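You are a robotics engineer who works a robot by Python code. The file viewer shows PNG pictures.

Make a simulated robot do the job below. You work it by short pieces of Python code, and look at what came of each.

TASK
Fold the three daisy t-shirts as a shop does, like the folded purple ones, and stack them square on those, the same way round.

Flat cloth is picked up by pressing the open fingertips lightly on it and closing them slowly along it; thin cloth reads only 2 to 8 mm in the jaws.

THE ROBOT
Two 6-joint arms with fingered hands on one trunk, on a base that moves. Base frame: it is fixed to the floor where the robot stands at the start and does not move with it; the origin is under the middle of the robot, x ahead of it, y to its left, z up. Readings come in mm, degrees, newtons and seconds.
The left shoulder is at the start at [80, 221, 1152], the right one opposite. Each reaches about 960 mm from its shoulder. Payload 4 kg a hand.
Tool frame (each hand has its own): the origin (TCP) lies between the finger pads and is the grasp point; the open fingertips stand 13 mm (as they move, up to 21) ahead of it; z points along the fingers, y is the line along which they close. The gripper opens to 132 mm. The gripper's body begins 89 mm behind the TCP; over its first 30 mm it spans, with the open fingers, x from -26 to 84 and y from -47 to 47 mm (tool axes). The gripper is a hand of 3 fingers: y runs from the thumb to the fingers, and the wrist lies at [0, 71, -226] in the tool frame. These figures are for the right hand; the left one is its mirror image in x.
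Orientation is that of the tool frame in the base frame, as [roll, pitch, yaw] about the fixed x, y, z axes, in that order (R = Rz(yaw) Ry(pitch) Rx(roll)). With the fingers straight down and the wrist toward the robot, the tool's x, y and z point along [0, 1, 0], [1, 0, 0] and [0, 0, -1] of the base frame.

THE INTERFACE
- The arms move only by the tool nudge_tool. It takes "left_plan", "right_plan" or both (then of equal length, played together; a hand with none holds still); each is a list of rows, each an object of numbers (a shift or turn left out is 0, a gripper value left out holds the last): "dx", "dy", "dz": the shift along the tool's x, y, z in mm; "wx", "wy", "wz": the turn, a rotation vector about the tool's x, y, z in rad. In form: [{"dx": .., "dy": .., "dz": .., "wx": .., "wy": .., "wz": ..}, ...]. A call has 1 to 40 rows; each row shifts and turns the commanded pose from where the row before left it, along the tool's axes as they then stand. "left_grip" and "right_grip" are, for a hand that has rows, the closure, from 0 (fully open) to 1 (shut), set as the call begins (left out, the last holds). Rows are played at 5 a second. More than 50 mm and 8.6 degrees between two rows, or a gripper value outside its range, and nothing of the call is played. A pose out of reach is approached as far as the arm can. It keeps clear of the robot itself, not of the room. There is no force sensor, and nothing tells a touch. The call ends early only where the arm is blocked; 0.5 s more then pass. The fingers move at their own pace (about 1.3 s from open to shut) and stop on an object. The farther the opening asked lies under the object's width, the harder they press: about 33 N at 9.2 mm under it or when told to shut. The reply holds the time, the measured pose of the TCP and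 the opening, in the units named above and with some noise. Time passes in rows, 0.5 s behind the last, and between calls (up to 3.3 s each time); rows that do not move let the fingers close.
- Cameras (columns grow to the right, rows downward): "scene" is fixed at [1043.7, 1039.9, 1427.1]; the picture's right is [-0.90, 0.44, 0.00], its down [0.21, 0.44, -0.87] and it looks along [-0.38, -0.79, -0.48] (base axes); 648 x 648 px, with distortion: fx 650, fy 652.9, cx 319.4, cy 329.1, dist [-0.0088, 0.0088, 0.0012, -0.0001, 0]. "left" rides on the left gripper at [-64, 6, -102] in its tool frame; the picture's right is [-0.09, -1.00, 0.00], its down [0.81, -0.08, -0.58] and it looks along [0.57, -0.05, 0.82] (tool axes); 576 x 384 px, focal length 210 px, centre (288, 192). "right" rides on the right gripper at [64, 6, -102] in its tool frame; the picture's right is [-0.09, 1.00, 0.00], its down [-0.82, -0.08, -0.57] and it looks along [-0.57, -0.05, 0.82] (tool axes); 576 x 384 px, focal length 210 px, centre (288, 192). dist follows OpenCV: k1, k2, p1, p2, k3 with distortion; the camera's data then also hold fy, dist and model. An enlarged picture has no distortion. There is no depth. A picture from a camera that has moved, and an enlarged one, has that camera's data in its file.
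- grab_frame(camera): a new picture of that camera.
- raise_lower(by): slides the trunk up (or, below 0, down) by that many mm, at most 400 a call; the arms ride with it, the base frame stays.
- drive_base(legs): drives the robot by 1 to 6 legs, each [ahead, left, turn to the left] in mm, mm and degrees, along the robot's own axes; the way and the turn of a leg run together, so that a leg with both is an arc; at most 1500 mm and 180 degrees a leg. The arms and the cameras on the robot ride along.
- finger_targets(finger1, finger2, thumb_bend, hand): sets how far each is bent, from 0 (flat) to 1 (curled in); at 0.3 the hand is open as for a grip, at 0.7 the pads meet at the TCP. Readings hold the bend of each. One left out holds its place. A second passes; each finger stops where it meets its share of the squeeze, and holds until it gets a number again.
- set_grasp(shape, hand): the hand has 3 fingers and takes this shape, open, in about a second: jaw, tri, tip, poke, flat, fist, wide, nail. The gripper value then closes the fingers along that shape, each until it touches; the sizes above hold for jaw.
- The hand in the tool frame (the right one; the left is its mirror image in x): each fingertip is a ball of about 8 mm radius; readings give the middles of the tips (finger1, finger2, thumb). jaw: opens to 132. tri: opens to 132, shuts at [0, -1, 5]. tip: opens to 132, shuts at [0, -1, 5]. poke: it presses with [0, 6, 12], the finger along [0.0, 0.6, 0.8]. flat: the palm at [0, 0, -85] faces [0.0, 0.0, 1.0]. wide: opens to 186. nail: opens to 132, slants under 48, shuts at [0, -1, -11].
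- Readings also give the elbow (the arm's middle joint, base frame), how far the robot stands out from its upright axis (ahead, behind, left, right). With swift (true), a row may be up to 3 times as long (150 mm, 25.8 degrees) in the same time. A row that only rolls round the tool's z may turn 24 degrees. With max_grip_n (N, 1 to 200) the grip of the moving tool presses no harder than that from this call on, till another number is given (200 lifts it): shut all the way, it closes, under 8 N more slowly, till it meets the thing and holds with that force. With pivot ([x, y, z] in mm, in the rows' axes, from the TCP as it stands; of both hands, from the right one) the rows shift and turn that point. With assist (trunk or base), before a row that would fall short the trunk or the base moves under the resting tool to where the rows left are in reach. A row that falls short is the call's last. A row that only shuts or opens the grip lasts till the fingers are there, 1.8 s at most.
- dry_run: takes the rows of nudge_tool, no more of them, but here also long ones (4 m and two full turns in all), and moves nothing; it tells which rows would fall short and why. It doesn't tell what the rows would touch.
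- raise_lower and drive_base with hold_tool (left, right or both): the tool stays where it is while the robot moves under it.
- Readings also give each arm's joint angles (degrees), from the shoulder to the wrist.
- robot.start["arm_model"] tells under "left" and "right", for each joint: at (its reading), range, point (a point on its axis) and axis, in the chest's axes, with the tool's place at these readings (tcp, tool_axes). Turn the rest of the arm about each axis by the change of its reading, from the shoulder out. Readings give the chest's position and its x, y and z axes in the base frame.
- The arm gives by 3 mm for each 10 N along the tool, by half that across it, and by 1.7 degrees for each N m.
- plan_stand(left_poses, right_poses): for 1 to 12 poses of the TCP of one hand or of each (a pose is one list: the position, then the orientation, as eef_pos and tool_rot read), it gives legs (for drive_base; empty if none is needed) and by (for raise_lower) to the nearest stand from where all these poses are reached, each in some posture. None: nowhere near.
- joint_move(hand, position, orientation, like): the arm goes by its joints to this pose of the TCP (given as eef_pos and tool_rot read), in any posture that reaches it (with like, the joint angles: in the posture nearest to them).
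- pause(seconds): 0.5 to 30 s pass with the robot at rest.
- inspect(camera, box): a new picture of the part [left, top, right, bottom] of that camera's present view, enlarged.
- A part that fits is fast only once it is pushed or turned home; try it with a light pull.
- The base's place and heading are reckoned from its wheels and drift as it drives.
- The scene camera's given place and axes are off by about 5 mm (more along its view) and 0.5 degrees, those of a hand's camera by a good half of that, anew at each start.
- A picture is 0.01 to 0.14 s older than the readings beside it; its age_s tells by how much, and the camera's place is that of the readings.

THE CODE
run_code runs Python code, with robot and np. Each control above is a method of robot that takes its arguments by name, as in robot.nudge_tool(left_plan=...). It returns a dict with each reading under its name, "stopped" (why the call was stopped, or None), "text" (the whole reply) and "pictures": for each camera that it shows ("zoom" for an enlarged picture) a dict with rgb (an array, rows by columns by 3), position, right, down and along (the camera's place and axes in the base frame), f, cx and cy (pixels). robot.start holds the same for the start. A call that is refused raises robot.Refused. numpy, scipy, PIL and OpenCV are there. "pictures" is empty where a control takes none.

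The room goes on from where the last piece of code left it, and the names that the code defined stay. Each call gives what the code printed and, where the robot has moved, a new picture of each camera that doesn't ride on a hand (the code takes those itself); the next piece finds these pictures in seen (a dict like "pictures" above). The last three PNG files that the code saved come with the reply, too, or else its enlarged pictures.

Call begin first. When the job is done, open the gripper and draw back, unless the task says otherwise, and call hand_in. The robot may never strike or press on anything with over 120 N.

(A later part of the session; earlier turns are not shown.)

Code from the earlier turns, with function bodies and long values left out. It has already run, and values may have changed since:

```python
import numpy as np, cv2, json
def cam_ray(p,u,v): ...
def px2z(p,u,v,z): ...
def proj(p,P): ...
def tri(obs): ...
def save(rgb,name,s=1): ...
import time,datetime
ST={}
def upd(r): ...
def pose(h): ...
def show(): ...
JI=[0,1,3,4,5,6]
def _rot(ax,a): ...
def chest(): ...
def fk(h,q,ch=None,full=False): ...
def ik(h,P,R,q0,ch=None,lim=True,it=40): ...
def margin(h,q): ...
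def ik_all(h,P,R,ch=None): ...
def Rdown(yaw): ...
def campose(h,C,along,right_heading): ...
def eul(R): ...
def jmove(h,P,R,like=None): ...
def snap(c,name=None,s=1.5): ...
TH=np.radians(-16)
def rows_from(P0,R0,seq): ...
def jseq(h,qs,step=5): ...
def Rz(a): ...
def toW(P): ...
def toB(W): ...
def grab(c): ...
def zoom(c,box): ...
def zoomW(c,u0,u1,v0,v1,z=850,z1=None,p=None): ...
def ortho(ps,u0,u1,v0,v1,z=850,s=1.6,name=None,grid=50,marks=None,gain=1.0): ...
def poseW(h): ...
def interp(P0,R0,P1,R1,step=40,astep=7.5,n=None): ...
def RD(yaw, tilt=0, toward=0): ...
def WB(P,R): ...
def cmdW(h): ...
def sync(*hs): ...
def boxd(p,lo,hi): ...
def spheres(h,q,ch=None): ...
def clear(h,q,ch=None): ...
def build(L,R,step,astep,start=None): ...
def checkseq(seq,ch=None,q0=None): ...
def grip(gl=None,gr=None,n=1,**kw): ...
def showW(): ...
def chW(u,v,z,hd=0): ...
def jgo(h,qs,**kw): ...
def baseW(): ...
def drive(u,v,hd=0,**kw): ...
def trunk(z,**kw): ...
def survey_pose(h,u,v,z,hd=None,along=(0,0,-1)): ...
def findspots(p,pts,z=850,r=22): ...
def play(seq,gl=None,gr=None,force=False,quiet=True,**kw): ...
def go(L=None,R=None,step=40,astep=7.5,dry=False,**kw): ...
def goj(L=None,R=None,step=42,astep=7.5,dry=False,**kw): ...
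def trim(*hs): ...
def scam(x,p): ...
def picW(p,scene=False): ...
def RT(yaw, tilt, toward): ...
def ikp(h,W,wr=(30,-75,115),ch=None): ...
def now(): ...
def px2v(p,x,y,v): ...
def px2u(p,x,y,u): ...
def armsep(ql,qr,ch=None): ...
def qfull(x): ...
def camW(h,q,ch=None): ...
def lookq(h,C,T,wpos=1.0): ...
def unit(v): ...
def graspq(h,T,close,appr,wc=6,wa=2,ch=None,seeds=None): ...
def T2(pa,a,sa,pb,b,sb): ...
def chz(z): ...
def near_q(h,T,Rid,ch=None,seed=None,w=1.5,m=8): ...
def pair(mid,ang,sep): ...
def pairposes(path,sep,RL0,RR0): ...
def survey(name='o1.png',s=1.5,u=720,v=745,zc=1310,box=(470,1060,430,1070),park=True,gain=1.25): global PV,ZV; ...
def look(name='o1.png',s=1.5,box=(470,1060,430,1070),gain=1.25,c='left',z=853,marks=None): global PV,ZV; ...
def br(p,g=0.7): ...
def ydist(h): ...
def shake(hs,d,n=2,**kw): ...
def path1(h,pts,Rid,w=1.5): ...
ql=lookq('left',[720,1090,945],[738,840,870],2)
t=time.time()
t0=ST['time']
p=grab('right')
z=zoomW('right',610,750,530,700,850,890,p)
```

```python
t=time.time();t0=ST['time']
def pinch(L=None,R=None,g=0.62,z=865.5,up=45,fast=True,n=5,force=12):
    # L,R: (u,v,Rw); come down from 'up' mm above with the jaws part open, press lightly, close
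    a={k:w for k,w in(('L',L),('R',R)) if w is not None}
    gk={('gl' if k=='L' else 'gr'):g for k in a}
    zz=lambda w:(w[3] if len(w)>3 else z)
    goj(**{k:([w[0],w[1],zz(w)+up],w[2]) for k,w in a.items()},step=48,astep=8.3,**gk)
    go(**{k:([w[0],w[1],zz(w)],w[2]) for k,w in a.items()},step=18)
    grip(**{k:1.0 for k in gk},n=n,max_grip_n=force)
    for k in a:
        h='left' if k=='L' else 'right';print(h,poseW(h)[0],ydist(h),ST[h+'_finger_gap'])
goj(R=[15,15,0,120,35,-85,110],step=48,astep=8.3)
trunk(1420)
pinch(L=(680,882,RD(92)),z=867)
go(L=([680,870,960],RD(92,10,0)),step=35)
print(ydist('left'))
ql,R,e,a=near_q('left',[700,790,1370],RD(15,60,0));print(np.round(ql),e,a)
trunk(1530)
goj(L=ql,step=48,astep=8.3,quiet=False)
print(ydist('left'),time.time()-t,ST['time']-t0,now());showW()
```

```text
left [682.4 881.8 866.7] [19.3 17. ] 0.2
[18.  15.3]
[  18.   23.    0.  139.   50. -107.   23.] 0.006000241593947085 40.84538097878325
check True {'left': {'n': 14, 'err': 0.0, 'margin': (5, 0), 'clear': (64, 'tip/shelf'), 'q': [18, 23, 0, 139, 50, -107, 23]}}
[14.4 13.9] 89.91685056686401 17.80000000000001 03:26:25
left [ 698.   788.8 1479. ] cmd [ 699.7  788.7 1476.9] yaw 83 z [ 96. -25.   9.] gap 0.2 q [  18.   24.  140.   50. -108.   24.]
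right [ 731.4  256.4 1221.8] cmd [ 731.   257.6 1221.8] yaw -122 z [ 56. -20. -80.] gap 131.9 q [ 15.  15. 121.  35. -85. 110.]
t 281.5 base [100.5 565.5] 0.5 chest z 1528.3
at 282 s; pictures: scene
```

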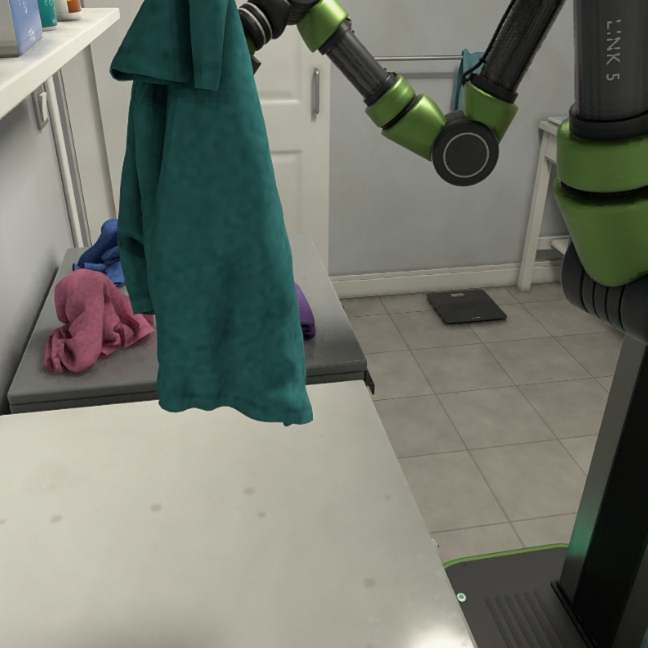

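```python
t=time.time();t0=ST['time']
ql,R,e,a=near_q('left',[720,790,1365],RD(5,65,0));print(np.round(ql),e,a)
qr=lookq('right',[560,440,1250],[720,760,1150],1);print(np.round(qr),camW('right',qr)[0],toW(fk('right',qr)[0]),armsep(ql,qr))
goj(L=ql,R=qr,step=48,astep=8.3,quiet=False)
pr=grab('right');save(br(pr),'right.png',1.6)
zs=zoom('scene',[40,30,440,560]);save(br(zs),'z1.png',1.4)
print(time.time()-t,ST['time']-t0,now());showW()
```

```text
[   1.   14.    0.  138.    5. -107.    6.] 0.001680487538181963 19.541899095399227
[-16. -16.   0. 133.  40. -22. 160.] [ 576.   440.3 1255.7] [ 612.6  551.8 1228.2] (173, 'cam/thumb')
check True {'left': {'n': 9, 'err': 0.0, 'margin': (8, 0), 'clear': (95, 'tip/shelf'), 'q': [1, 14, 0, 138, 5, -107, 6]}, 'right': {'n': 9, 'err': 0.0, 'margin': (12, 8), 'clear': (98, 'cam/shelf'), 'q': [-16, -16, 0, 133, 40, -22, 160]}}
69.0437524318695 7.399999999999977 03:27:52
left [ 717.2  790.5 1367. ] cmd [ 720.  790. 1365.] yaw 54 z [100.   1. -10.] gap 0.2 q [   1.   14.  139.    5. -108.    7.]
right [ 610.7  551.7 1227.6] cmd [ 612.6  551.8 1228.2] yaw -172 z [ 66.  58. -49.] gap 131.9 q [-16. -16. 134.  40. -22. 160.]
t 288.9 base [100.5 565.5] 0.5 chest z 1527.9
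at 290 s; pictures: scene, right.png, z1.png
```

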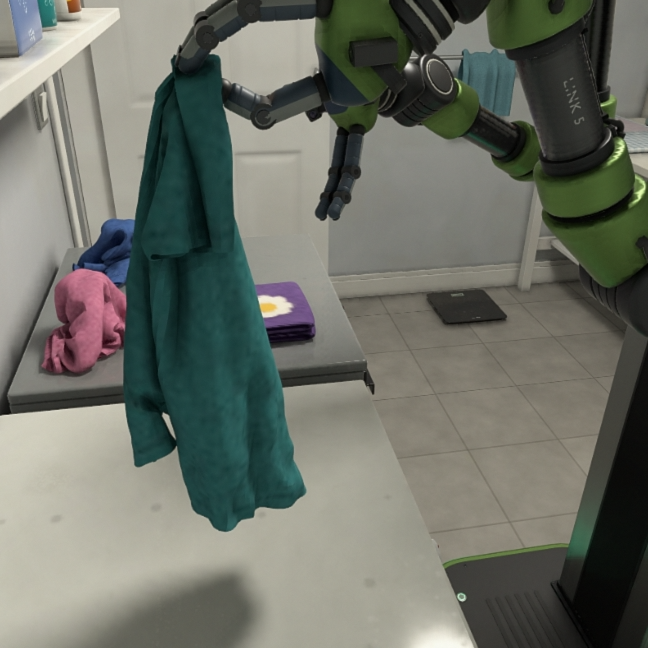

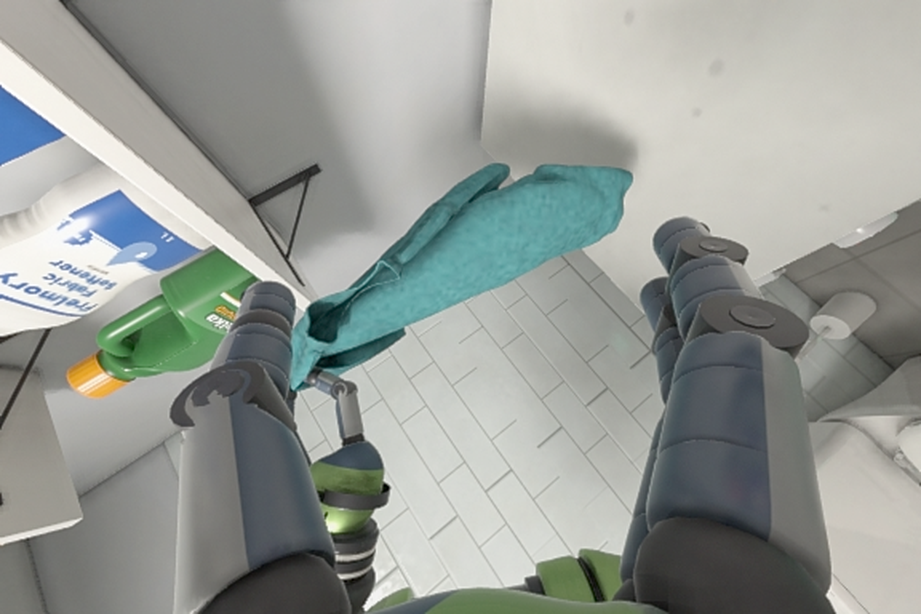

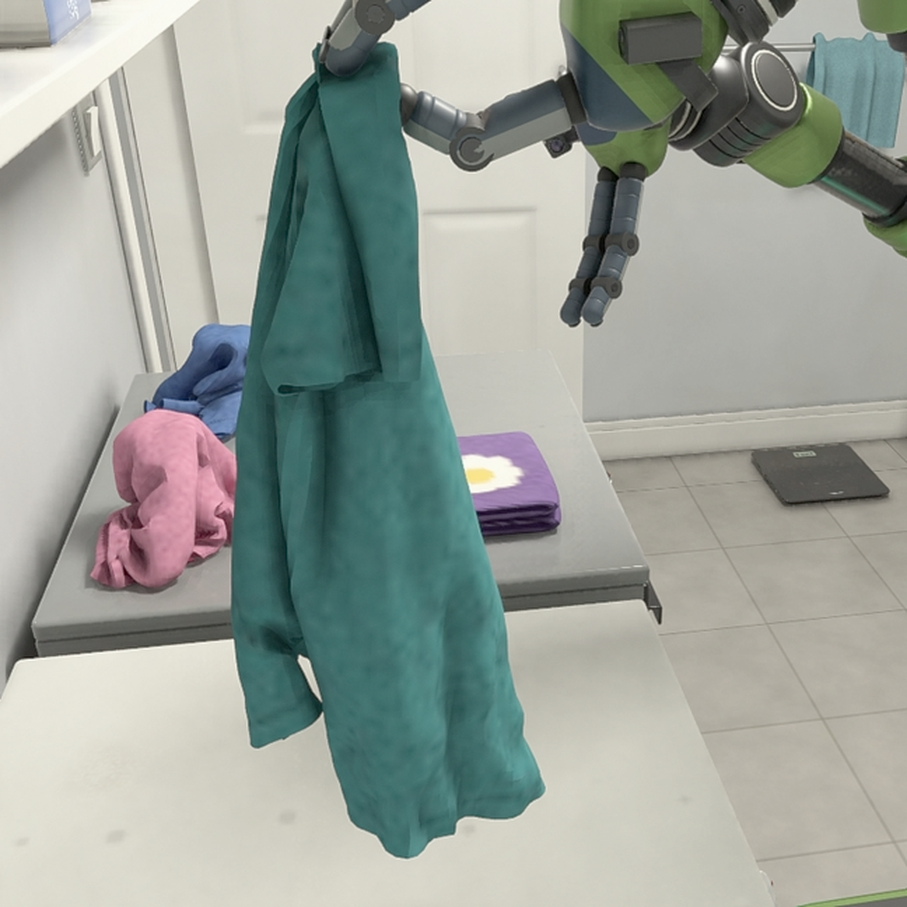

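```python
z=zoom('right',[175,140,275,230]);save(br(z,.55),'z1.png',1.7)
z=zoom('right',[240,85,410,200]);save(br(z,.7),'z2.png',1.7);zr=z
```

```text
at 290 s; pictures: z1.png, z2.png
```

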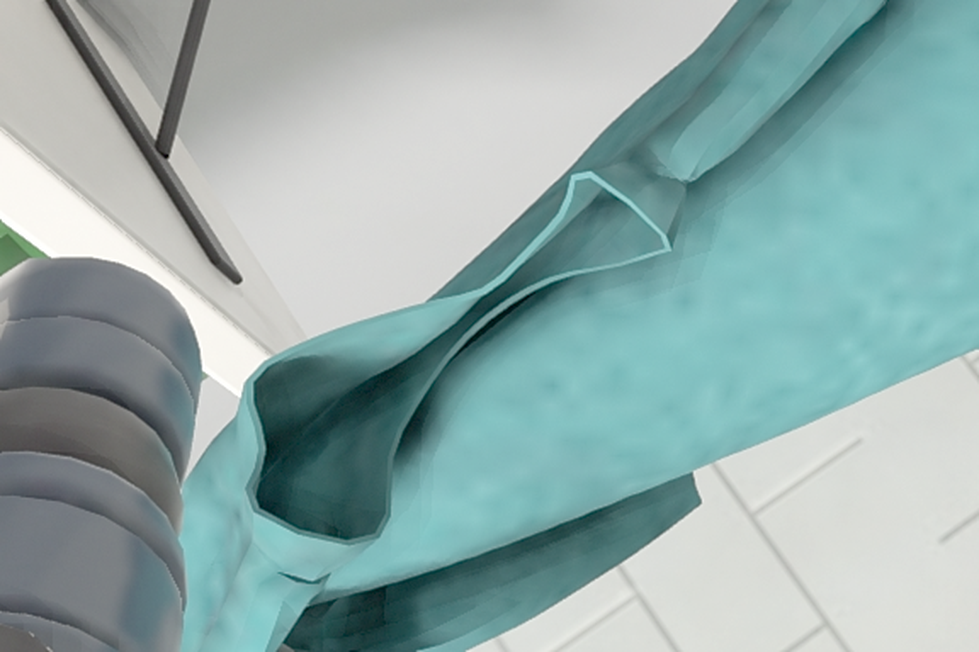

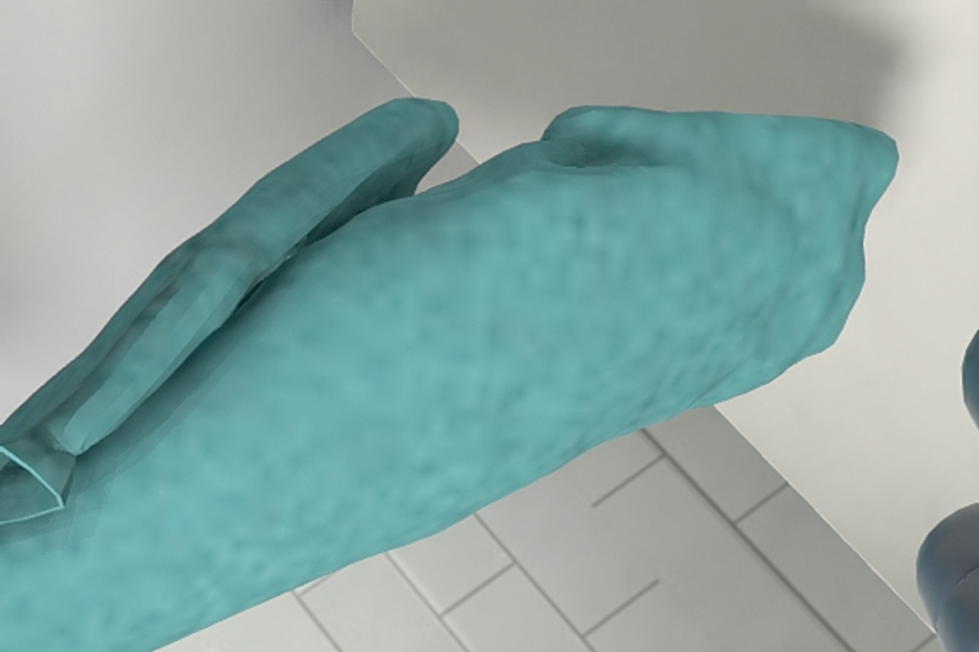

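```python
t=time.time();t0=ST['time']
N=np.array([735,750,1280.])
qr=lookq('right',[690,540,1420],N,1.5);print(np.round(qr),camW('right',qr)[0],toW(fk('right',qr)[0]),armsep(ST['left_joint angles'],qr),clear('right',qr))
goj(R=qr,step=48,astep=8.3,quiet=False)
pr=grab('right');save(br(pr),'right.png',1.6)
c=proj(pr,N)[0];z=zoom('right',[c[0]-70,c[1]-55,c[0]+70,c[1]+55]);save(br(z,.55),'z1.png',1.7)
print(time.time()-t,ST['time']-t0,now());showW()
```

```text
[-16.  17.   0. 122.  57. -55. 130.] [ 689.8  540.3 1420.3] [ 696.9  641.3 1355. ] (63, 'cam/thumb') (113, 'cam/shelf')
check True {'right': {'n': 6, 'err': 0.0, 'margin': (16, 0), 'clear': (113, 'cam/shelf'), 'q': [-16, 17, 0, 122, 57, -55, 130]}}
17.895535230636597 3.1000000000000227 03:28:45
left [ 717.4  789.5 1365.2] cmd [ 720.  790. 1365.] yaw 54 z [100.   1. -10.] gap 0.2 q [   1.   14.  139.    5. -108.    7.]
right [ 697.3  642.2 1353.9] cmd [ 696.9  641.3 1355. ] yaw -98 z [ 58.  64. -51.] gap 131.9 q [-16.  16. 123.  57. -55. 130.]
t 292.0 base [100.6 565.5] 0.5 chest z 1527.2
at 292 s; pictures: scene, right.png, z1.png
```

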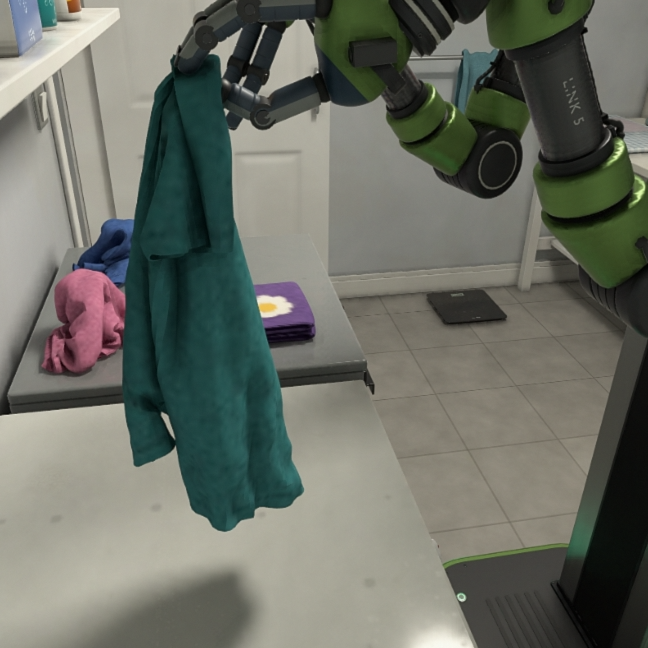

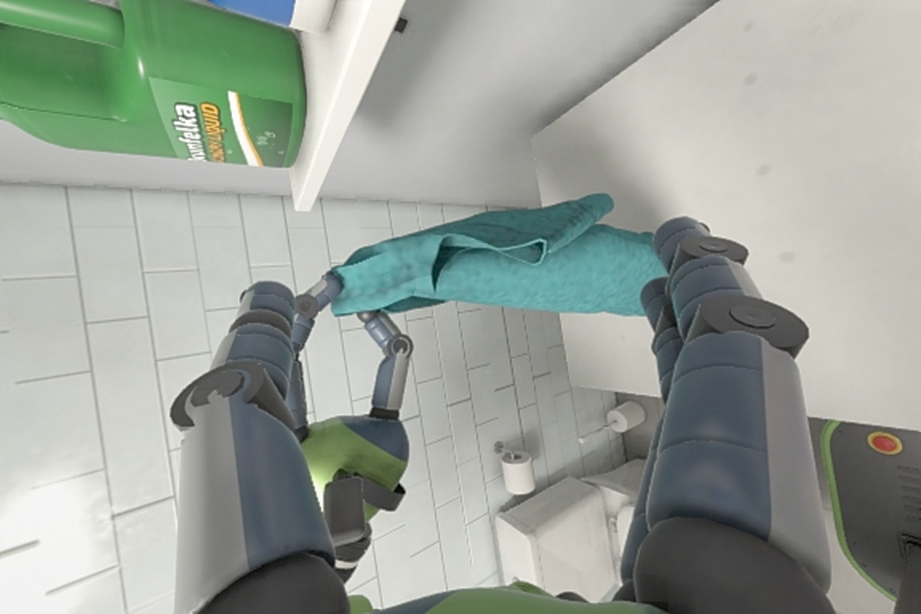

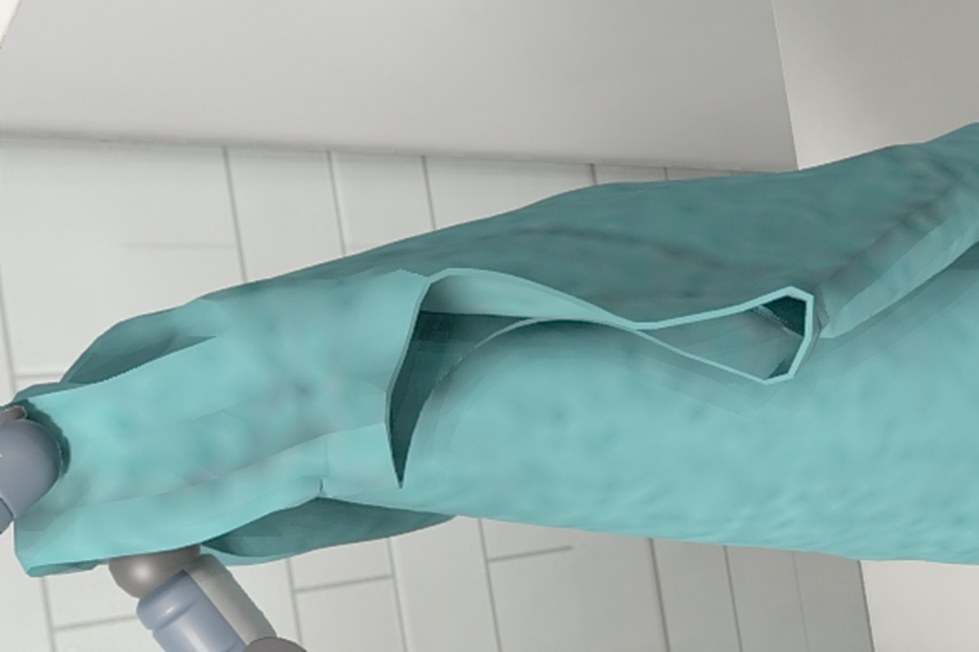

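```python
z1=z
z2=zoom('right',[310,100,430,190]);save(br(z2,.7),'z2.png',1.7)
A=T2(z1,(828,332),1.7,zr,(72,452),1.7)
C=T2(pr,(606,196),1.6,zr,(440,103),1.7)
for s in(.3,.4,.5): print(proj(z2,A+s*(C-A))*1.7,proj(zr,A+s*(C-A))*1.7,A+s*(C-A))
print(proj(zs,C)*1.4)
```

```text
[ 724.9  724.6 1212.1] [0.7, 0.7]
[ 807.2  800.  1008. ] [2.4, 2.4]
[[402.9 315. ]] [[210.4 315.5]] [ 749.6  747.2 1150.9]
[[430.3 288.1]] [[250.1 277.4]] [ 757.9  754.7 1130.5]
[[454.9 263.9]] [[286.9 242. ]] [ 766.1  762.3 1110. ]
[[248.8 759.2]]
at 292 s; pictures: z2.png
```

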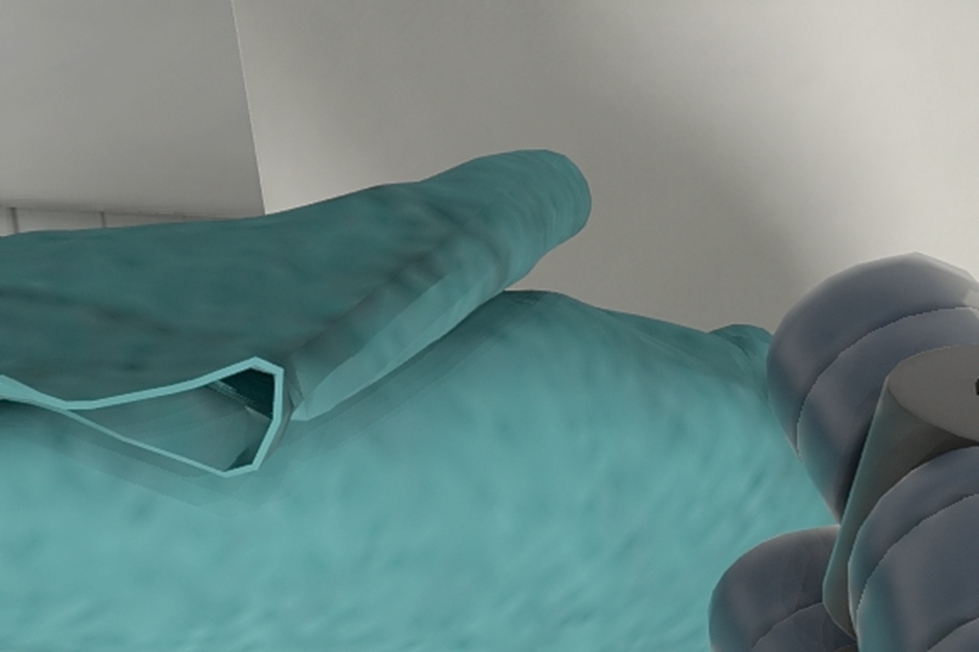

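```python
t=time.time();t0=ST['time']
S=T2(z2,(480,250),1.7,zr,(228,250),1.7)
T=A+0.72*(S-A)+np.array([0,17,0.]);print(T)
q2,Rr=graspq('right',T,[1,-.25,0.25],[0.25,1,-.35],seeds=[[-18,32,0,76,92,-100,21]])
print(armsep(ST['left_joint angles'],q2))
goj(R=(T-Rr[:,2]*70,Rr),gr=0.6,step=48,astep=8.3,quiet=False)
p=grab('right');save(br(p),'right.png',1.6);print(proj(p,T)*1.6)
print(time.time()-t,ST['time']-t0,now());showW()
```

```text
[ 759.9  737.1 1136.8] [0.6, 0.6]
[ 750.1  750.6 1157.9]
right q [-18.  37.  59.  67. -98.   6.] P [ 750.1  750.6 1157.9] y [ 94. -23.  23.] z [ 30.  89. -34.] (38, 'wrist/shelf')
(91, 'thumb/cam')
check True {'right': {'n': 14, 'err': 0.0, 'margin': (9, 13), 'clear': (42, 'wrist/shelf'), 'q': [-13, 30, 0, 75, 69, -106, 12]}}
[[459.7 216.9]]
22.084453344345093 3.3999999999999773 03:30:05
left [ 717.3  789.5 1365.3] cmd [ 720.  790. 1365.] yaw 54 z [100.   1. -10.] gap 0.2 q [   1.   14.  139.    5. -108.    7.]
right [ 728.3  689.1 1180.7] cmd [ 729.   688.1 1181.4] yaw -14 z [ 30.  89. -34.] gap 52.7 q [ -13.   30.   76.   69. -107.   12.]
t 295.4 base [100.6 565.5] 0.5 chest z 1527.5
at 295 s; pictures: scene, right.png
```

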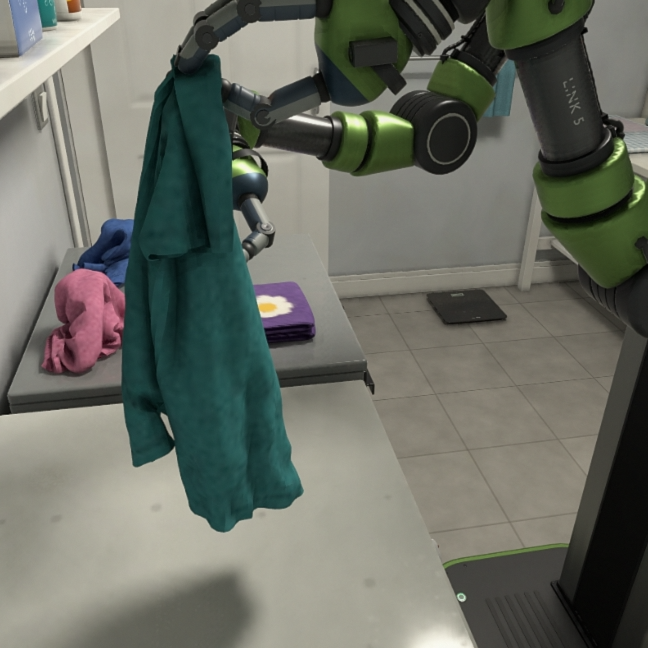

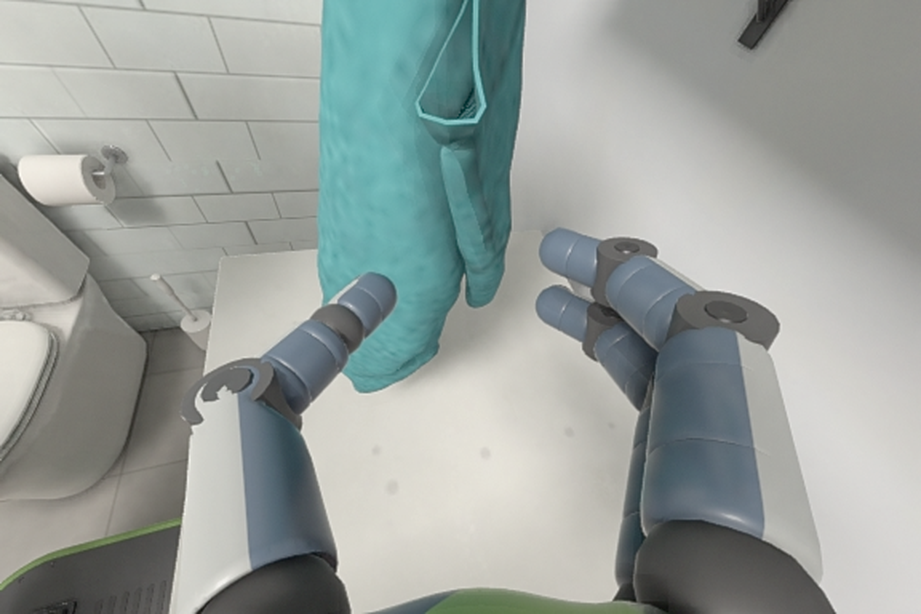

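```python
t=time.time();t0=ST['time']
T=T+Rr[:,1]*6
go(R=(T,Rr),step=25)
grip(gr=1.0,n=3,max_grip_n=15);print(ydist('right'),ST['right_finger_gap'])
RL0=RD(10,70,0);RR0=RD(-20,70,5)
Ls,Rs=pairposes([((700,720,1320),0)],232,RL0,RR0)
goj(L=Ls[0],R=Rs[0],step=40,quiet=False)
print(armsep(ST['left_joint angles'],ST['right_joint angles']))
p=grab('right');save(br(p),'right.png',1.4)
print(ydist('left'),ydist('right'),time.time()-t,ST['time']-t0,now());showW()
```

```text
[30.9 35.1] 17.5
check True {'left': {'n': 12, 'err': 0.1, 'margin': (8, 0), 'clear': (98, 'tip/shelf'), 'q': [10, 9, 0, 138, 13, -107, 6]}, 'right': {'n': 12, 'err': 0.0, 'margin': (8, 11), 'clear': (31, 'wrist/shelf'), 'q': [-32, 20, 0, 126, 0, -107, 43]}}
(61, 'cam/cam')
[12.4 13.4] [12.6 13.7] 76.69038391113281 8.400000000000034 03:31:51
left [ 698.1  835.4 1321.7] cmd [ 700.  836. 1320.] yaw 50 z [ 98.   3. -17.] gap 0.2 q [  10.    8.  139.   13. -107.    6.]
right [ 701.4  604.8 1319.6] cmd [ 700.  604. 1320.] yaw -53 z [ 95.   9. -31.] gap 0.0 q [ -32.   20.  126.   -0. -107.   43.]
t 303.8 base [100.5 565.5] 0.5 chest z 1527.9
at 305 s; pictures: scene, right.png
```

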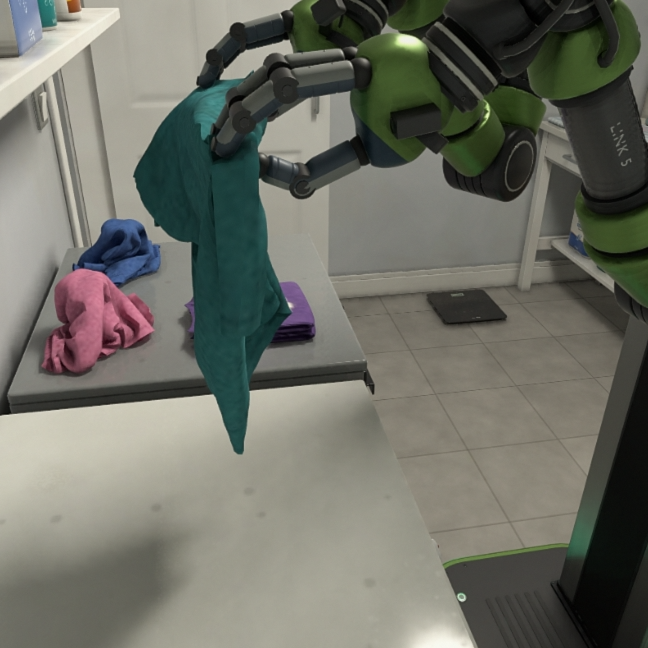

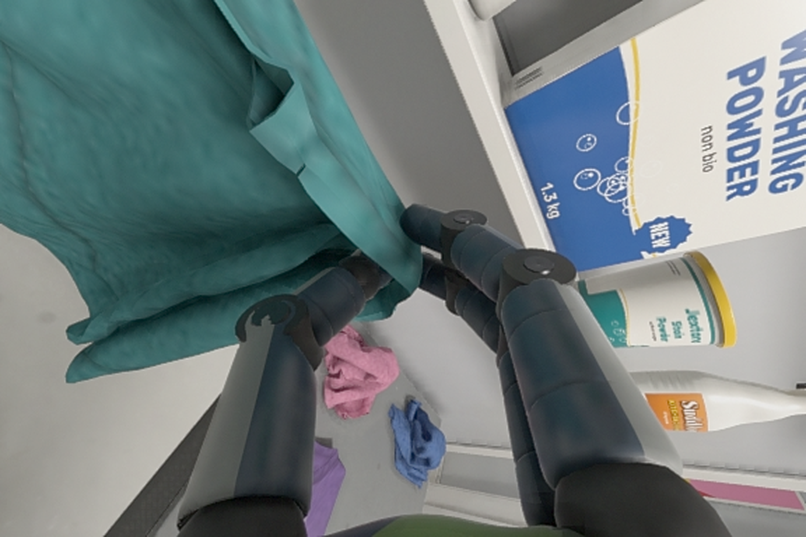

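```python
t=time.time();t0=ST['time']
drive(-35,540,0);print(time.time()-t,ST['time']-t0);showW()
RL0=RD(10,60,0);RR0=RD(-20,60,5)
Ls,Rs=pairposes([((565,700,1275),0),((680,710,1160),0),((770,720,1085),0)],232,RL0,RR0)
go(L=Ls,R=Rs,step=38,quiet=False)
print(time.time()-t,ST['time']-t0,now());showW()
```

```text
base [-31.1 544.    0.2]
26.7973210811615 4.5
left [ 563.7  812.8 1320.5] cmd [ 563.7  812.8 1320.5] yaw 49 z [ 98.   2. -17.] gap 0.2 q [  10.    8.  139.   13. -107.    6.]
right [ 568.   581.5 1319.6] cmd [ 568.   581.5 1319.6] yaw -53 z [ 95.   8. -31.] gap 0.0 q [ -33.   20.  126.   -0. -107.   43.]
t 308.3 base [-31.1 544. ] 0.2 chest z 1526.9
check True {'left': {'n': 11, 'err': 0.0, 'margin': (8, 0), 'clear': (159, 'wrist/shelf'), 'q': [8, 31, 0, 70, 9, -82, 0]}, 'right': {'n': 11, 'err': 0.0, 'margin': (8, 0), 'clear': (160, 'wrist/shelf'), 'q': [-23, 40, 0, 55, 8, -69, 34]}}
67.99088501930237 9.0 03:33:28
left [ 768.5  835.2 1085.2] cmd [ 770.  836. 1085.] yaw 21 z [ 87.   2. -50.] gap 0.2 q [  8.  30.  72.   9. -83.   0.]
right [ 766.2  604.  1086.2] cmd [ 770.  604. 1085.] yaw -39 z [ 86.   7. -50.] gap 0.0 q [-23.  38.  59.   9. -70.  34.]
t 312.8 base [-31.3 544.1] 0.2 chest z 1526.8
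at 313 s; pictures: scene
```

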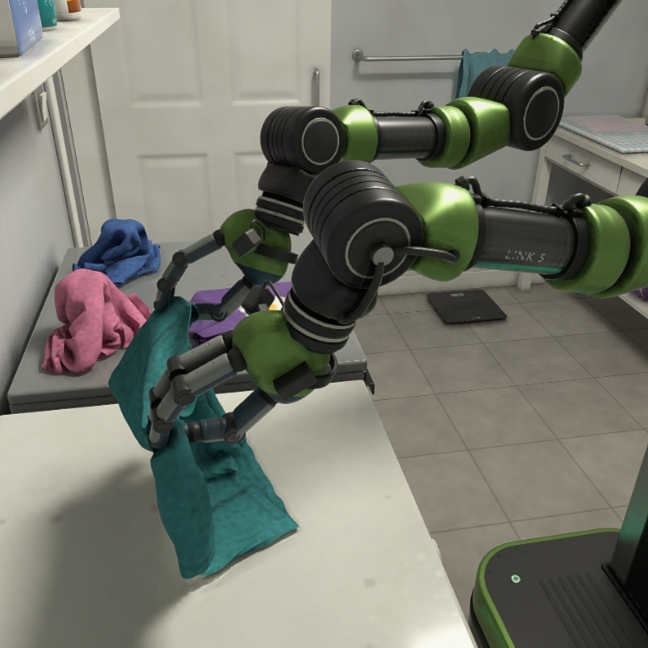

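```python
t=time.time();t0=ST['time']
Ls,Rs=pairposes([((660,710,1230),0),((530,700,1245),0),((528,700,1225),0),((640,710,1125),0),((740,720,1040),0)],232,RL0,RR0)
go(L=Ls,R=Rs,step=[45,30,10,38,38],quiet=False)
print(time.time()-t,ST['time']-t0,now());showW()
```

```text
check True {'left': {'n': 21, 'err': 0.0, 'margin': (7, 5), 'clear': (153, 'fing/shelf'), 'q': [9, 25, 0, 73, 9, -79, -1]}, 'right': {'n': 21, 'err': 0.0, 'margin': (8, 9), 'clear': (153, 'fing/shelf'), 'q': [-24, 34, 0, 58, 8, -66, 35]}}
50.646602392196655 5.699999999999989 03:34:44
left [ 739.4  836.2 1041.9] cmd [ 740.  836. 1040.] yaw 21 z [ 86.   3. -50.] gap 0.2 q [  8.  25.  74.   9. -79.  -0.]
right [ 737.1  604.8 1038.7] cmd [ 740.  604. 1040.] yaw -39 z [ 86.   7. -50.] gap 0.0 q [-24.  33.  60.   8. -66.  35.]
t 318.5 base [-31.3 544.1] 0.2 chest z 1526.8
at 319 s; pictures: scene
```

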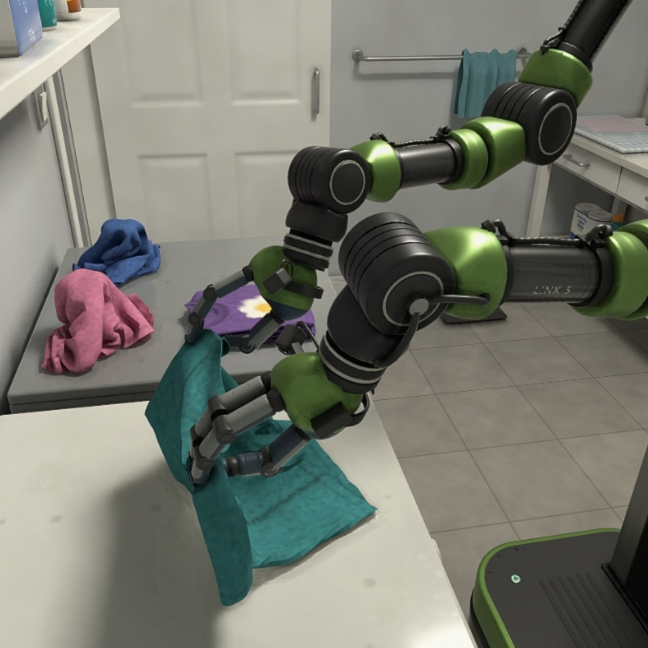

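```python
t=time.time();t0=ST['time']
drive(95,560,0,hold_tool='both');print(time.time()-t,ST['time']-t0)
Ls,Rs=pairposes([((825,725,960),0)],232,RD(10,50,0),RD(-20,50,5))
go(L=Ls,R=Rs,step=38,quiet=False)
trunk(1400,hold_tool='both')
Ls,Rs=pairposes([((915,730,882),0)],232,RD(10,45,0),RD(-20,45,5))
go(L=Ls,R=Rs,step=38,quiet=False)
(PL,RL),(PR,RR)=cmdW('left'),cmdW('right')
go(L=[(PL+[0,0,5],RL),(PL+[0,0,10],RL),(PL+[30,10,35],RL),(PL+[35,10,90],RL)],R=[(PR+[0,0,5],RR),(PR+[0,0,10],RR),(PR+[30,-10,35],RR),(PR+[35,-10,90],RR)],gl=0.6,gr=0.6,step=25)
print(time.time()-t,ST['time']-t0,now());showW()
```

```text
base [ 94.1 557.2   0.1]
35.491180419921875 4.699999999999989
check True {'left': {'n': 4, 'err': 0.0, 'margin': (29, 0), 'clear': (93, 'thumb/tops'), 'q': [7, 24, 0, 65, 7, -80, 0]}, 'right': {'n': 4, 'err': 0.0, 'margin': (41, 0), 'clear': (95, 'thumb/tops'), 'q': [-24, 33, 0, 50, 11, -66, 35]}}
check True {'left': {'n': 4, 'err': 0.0, 'margin': (19, 0), 'clear': (21, 'thumb/tops'), 'q': [7, 47, 0, 35, 7, -78, 1]}, 'right': {'n': 4, 'err': 0.0, 'margin': (16, 3), 'clear': (11, 'thumb/tops'), 'q': [-21, 53, 0, 18, 17, -49, 25]}}
check False {'left': {'n': 7, 'err': 0.0, 'margin': (18, 3), 'clear': (26, 'thumb/tops'), 'q': [7, 55, 0, 36, 7, -86, 1]}, 'right': {'n': 7, 'err': 1095.9, 'margin': (0, 3), 'clear': (-72, 'wrist/shelf'), 'q': [-16, 92, 0, 2, 120, -115, -172]}}
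Traceback (most recent call last):
  File "code78", line 10, in <module>
    go(L=[(PL+[0,0,5],RL),(PL+[0,0,10],RL),(PL+[30,10,35],RL),(PL+[35,10,90],RL)],R=[(PR+[0,0,5],RR),(PR+[0,0,10],RR),(PR+[30,-10,35],RR),(PR+[35,-10,90],RR)],gl=0.6,gr=0.6,step=25)
    ~~^^^^^^^^^^^^^^^^^^^^^^^^^^^^^^^^^^^^^^^^^^^^^^^^^^^^^^^^^^^^^^^^^^^^^^^^^^^^^^^^^^^^^^^^^^^^^^^^^^^^^^^^^^^^^^^^^^^^^^^^^^^^^^^^^^^^^^^^^^^^^^^^^^^^^^^^^^^^^^^^^^^^^^^^^^^^^^^
  File "code19", line 27, in go
    return play(seq,**kw)
  File "code19", line 6, in play
    if not ok and not force: raise RuntimeError('not played')
                             ^^^^^^^^^^^^^^^^^^^^^^^^^^^^^^^^
RuntimeError: not played
at 329 s; pictures: scene
```

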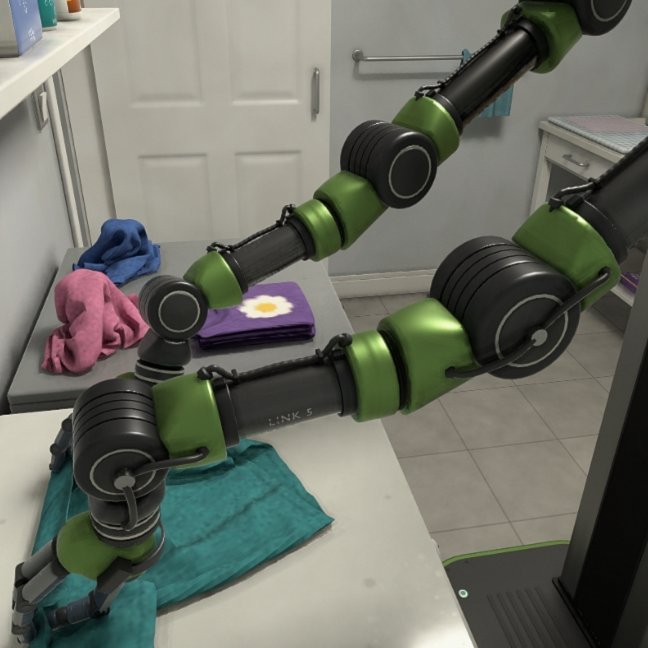

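```python
t=time.time();t0=ST['time']
(PL,RL),(PR,RR)=cmdW('left'),cmdW('right')
go(L=[(PL+[0,0,5],RL),(PL+[0,0,10],RL),(PL+[20,5,35],RL),(PL+[25,5,100],RL)],R=[(PR+[0,0,5],RR),(PR+[0,0,10],RR),(PR+[12,-10,35],RR),(PR+[25,-10,100],RR)],gl=0.55,gr=0.55,step=22)
print(time.time()-t,ST['time']-t0)
goj(L=([760,830,1100],RD(40,50,0)),R=([760,520,1100],RD(-50,45,0)),step=48,astep=8.3)
trunk(1460)
survey();print(time.time()-t,ST['time']-t0,now());showW()
```

```text
19.433883905410767 3.2999999999999545
Traceback (most recent call last):
  File "code79", line 6, in <module>
    goj(L=([760,830,1100],RD(40,50,0)),R=([760,520,1100],RD(-50,45,0)),step=48,astep=8.3)
    ~~~^^^^^^^^^^^^^^^^^^^^^^^^^^^^^^^^^^^^^^^^^^^^^^^^^^^^^^^^^^^^^^^^^^^^^^^^^^^^^^^^^^
  File "code19", line 36, in goj
    if e>2e-3: raise RuntimeError('no ik %s %s'%(h,qb))
               ^^^^^^^^^^^^^^^^^^^^^^^^^^^^^^^^^^^^^^^^
RuntimeError: no ik left [  12.    24.2    0.   110.8   31.9 -115.    36.5]
at 332 s; pictures: scene
```

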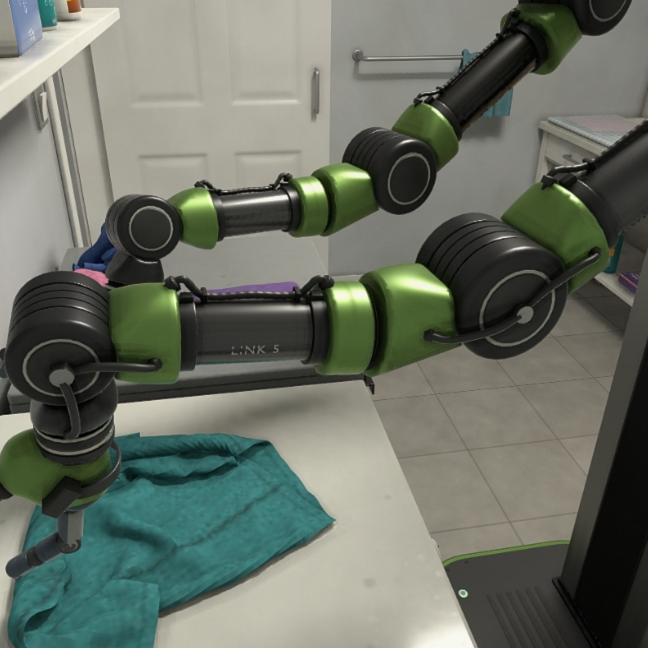

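```python
t=time.time();t0=ST['time']
goj(L=ikp('left',[720,830,1100],(30,-90,80)),R=ikp('right',[720,480,1100],(30,-90,90)),step=48,astep=8.3,quiet=False)
trunk(1460)
survey();print(time.time()-t,ST['time']-t0,now());showW()
```

```text
check True {'left': {'n': 11, 'err': 0.0, 'margin': (22, 10), 'clear': (62, 'wrist/shelf'), 'q': [8, 10, 0, 125, 30, -90, 80]}, 'right': {'n': 11, 'err': 0.0, 'margin': (25, 10), 'clear': (87, 'wrist/shelf'), 'q': [-11, 14, 0, 122, 30, -90, 90]}}
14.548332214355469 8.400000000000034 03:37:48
left [ 726.1  746.4 1190.3] cmd [ 725.2  745.1 1189.6] yaw 101 z [ 56.  15. -81.] gap 186.0 q [   0.   22.  122.   32. -102.  105.]
right [ 655.7   78.9 1098.1] cmd [ 656.1   77.7 1099.1] yaw -142 z [ 27. -41. -87.] gap 59.4 q [ 30.  15. 116.  25. -90. 110.]
t 340.8 base [ 94.  557.2] 0.1 chest z 1458.7
at 341 s; pictures: scene, o1.png
```

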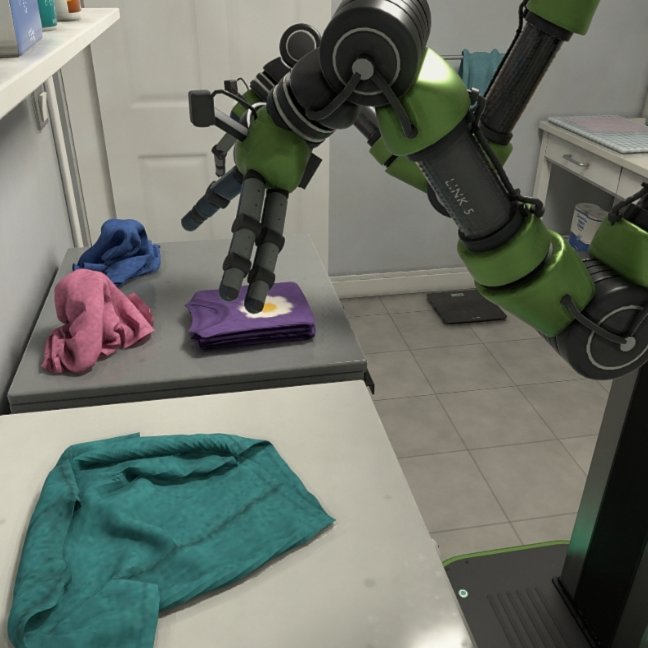

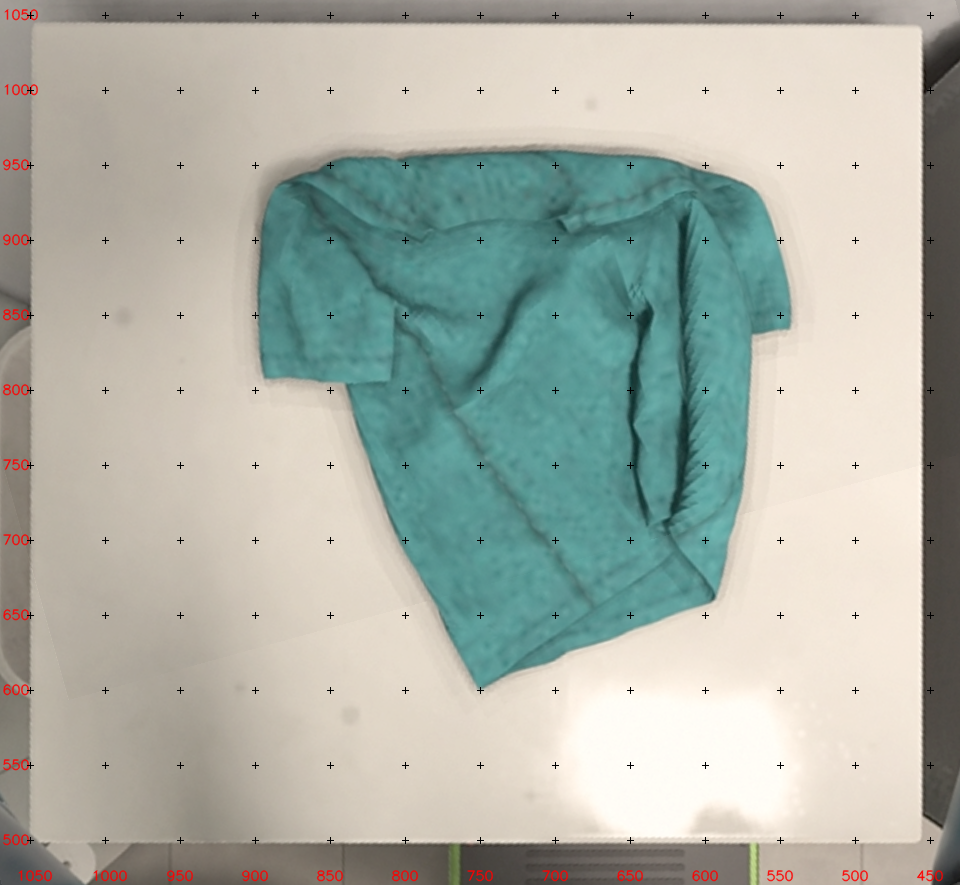

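```python
t=time.time();t0=ST['time']
goj(L=[40,15,0,110,35,-85,120],step=48,astep=8.3)
upd(robot.set_grasp(shape='jaw',hand='left'))
qr=lookq('right',[540,560,1010],[690,630,860],1.5);print(np.round(qr),camW('right',qr)[0],toW(fk('right',qr)[0]),clear('right',qr))
goj(R=qr,gr=0.0,step=48,astep=8.3,quiet=False)
p=grab('right');z=zoomW('right',620,770,570,720,850,890,p);save(br(z,.7),'z1.png',1.7);ZA=z
z=zoom('scene',[180,410,340,540]);save(br(z,.7),'z2.png',1.4);ZB=z
print(time.time()-t,ST['time']-t0,now())
```

```text
[-16. -10.   0.  94.  64. -58.   8.] [ 540.9  562.  1012.8] [613.7 590.5 921. ] (52, 'hand/tops')
check True {'right': {'n': 17, 'err': 0.0, 'margin': (18, 16), 'clear': (52, 'hand/tops'), 'q': [-16, -10, 0, 94, 64, -58, 8]}}
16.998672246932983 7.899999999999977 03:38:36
at 349 s; pictures: scene, z1.png, z2.png
```

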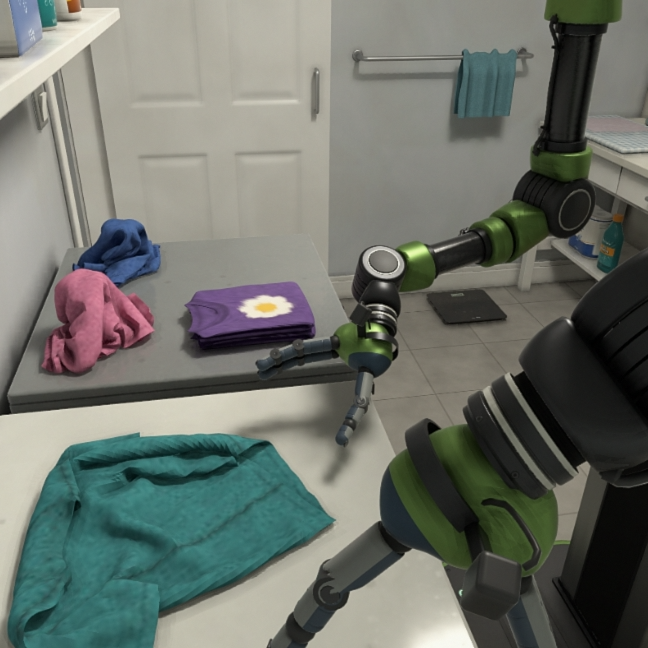

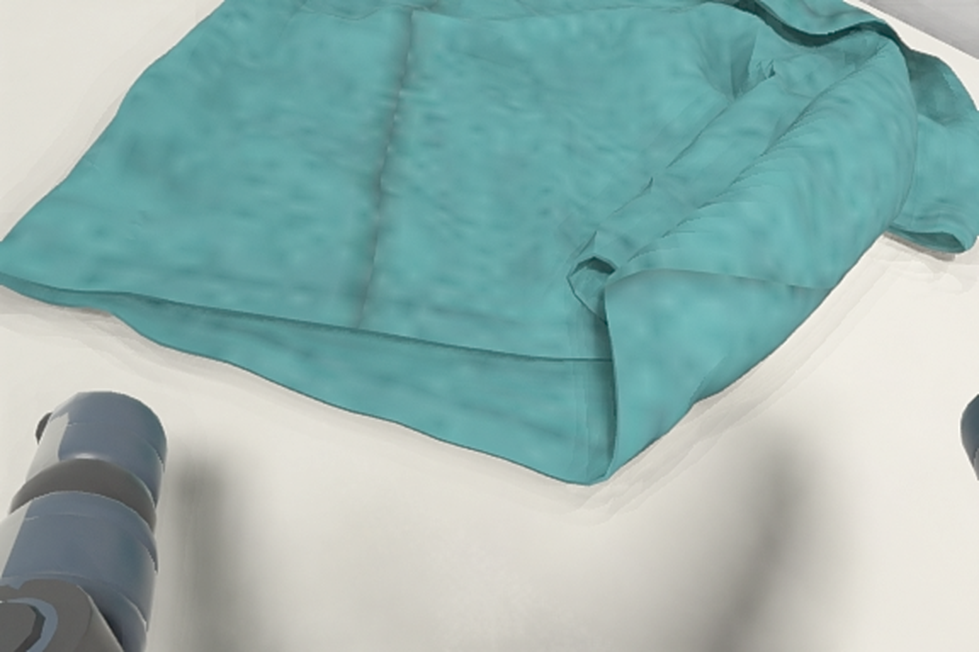

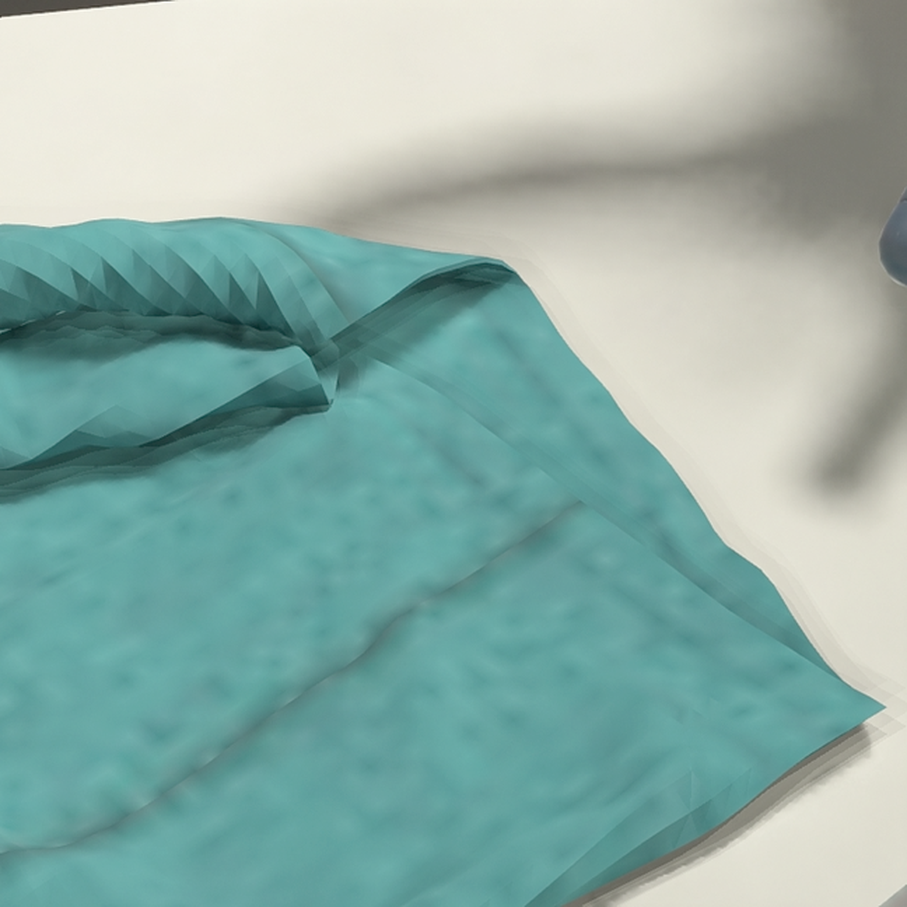

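```python
t=time.time();t0=ST['time']
a=T2(ZA,(597,232),1.7,ZB,(310,350),1.4)
b=T2(ZA,(570,277),1.7,ZB,(330,408),1.4)
c=T2(ZA,(607,283),1.7,ZB,(337,340),1.4)
d=T2(ZA,(600,483),1.7,ZB,(517,272),1.4)
e=T2(ZA,(358,328),1.7,ZB,(583,502),1.4)
f=T2(ZA,(640,270),1.7,ZB,(335,295),1.4)
print(px2z(PV,*proj(PV,[[708,622,853]])[0],865))
```

```text
[710.2 635.4 878. ] [1.2, 1.2]
[706.6 637.7 862.2] [0.9, 0.9]
[703.4 624.8 870.7] [0.7, 0.7]
[657.4 591.4 856.2] [0.7, 0.7]
[653.1 670.5 854.5] [0.9, 0.9]
[703.6 617.9 879.3] [1.8, 1.8]
[708.3 625.3 865. ]
at 349 s; pictures: none, as the robot has not moved
```

```python
t=time.time();t0=ST['time']
goj(R=ikp('right',[500,480,1000],(50,-60,60)),step=48,astep=8.3)
trunk(1400)
RH=RD(95,0,0)
pinch(L=(724,630,RH,874.5),g=0.75,up=50,n=4,force=20)
go(L=([690,640,940],RH),step=25);print(ydist('left'))
z=zoom('scene',[130,360,370,600]);save(br(z,.7),'z2.png',1.4)
p=grab('right');save(br(p),'right.png',1.6)
print(time.time()-t,ST['time']-t0,now());showW()
```

```text
check False {'right': {'n': 5, 'err': 54.3, 'margin': (0, 3), 'clear': (71, 'hand/tops'), 'q': [-11, -28, 0, 132, 50, -60, 60]}}
Traceback (most recent call last):
  File "code83", line 3, in <module>
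    goj(R=ikp('right',[500,480,1000],(50,-60,60)),step=48,astep=8.3)
    ~~~^^^^^^^^^^^^^^^^^^^^^^^^^^^^^^^^^^^^^^^^^^^^^^^^^^^^^^^^^^^^^
  File "code19", line 48, in goj
    return play(seq,**kw)
  File "code19", line 6, in play
    if not ok and not force: raise RuntimeError('not played')
                             ^^^^^^^^^^^^^^^^^^^^^^^^^^^^^^^^
RuntimeError: not played
at 349 s; pictures: none, as the robot has not moved
```

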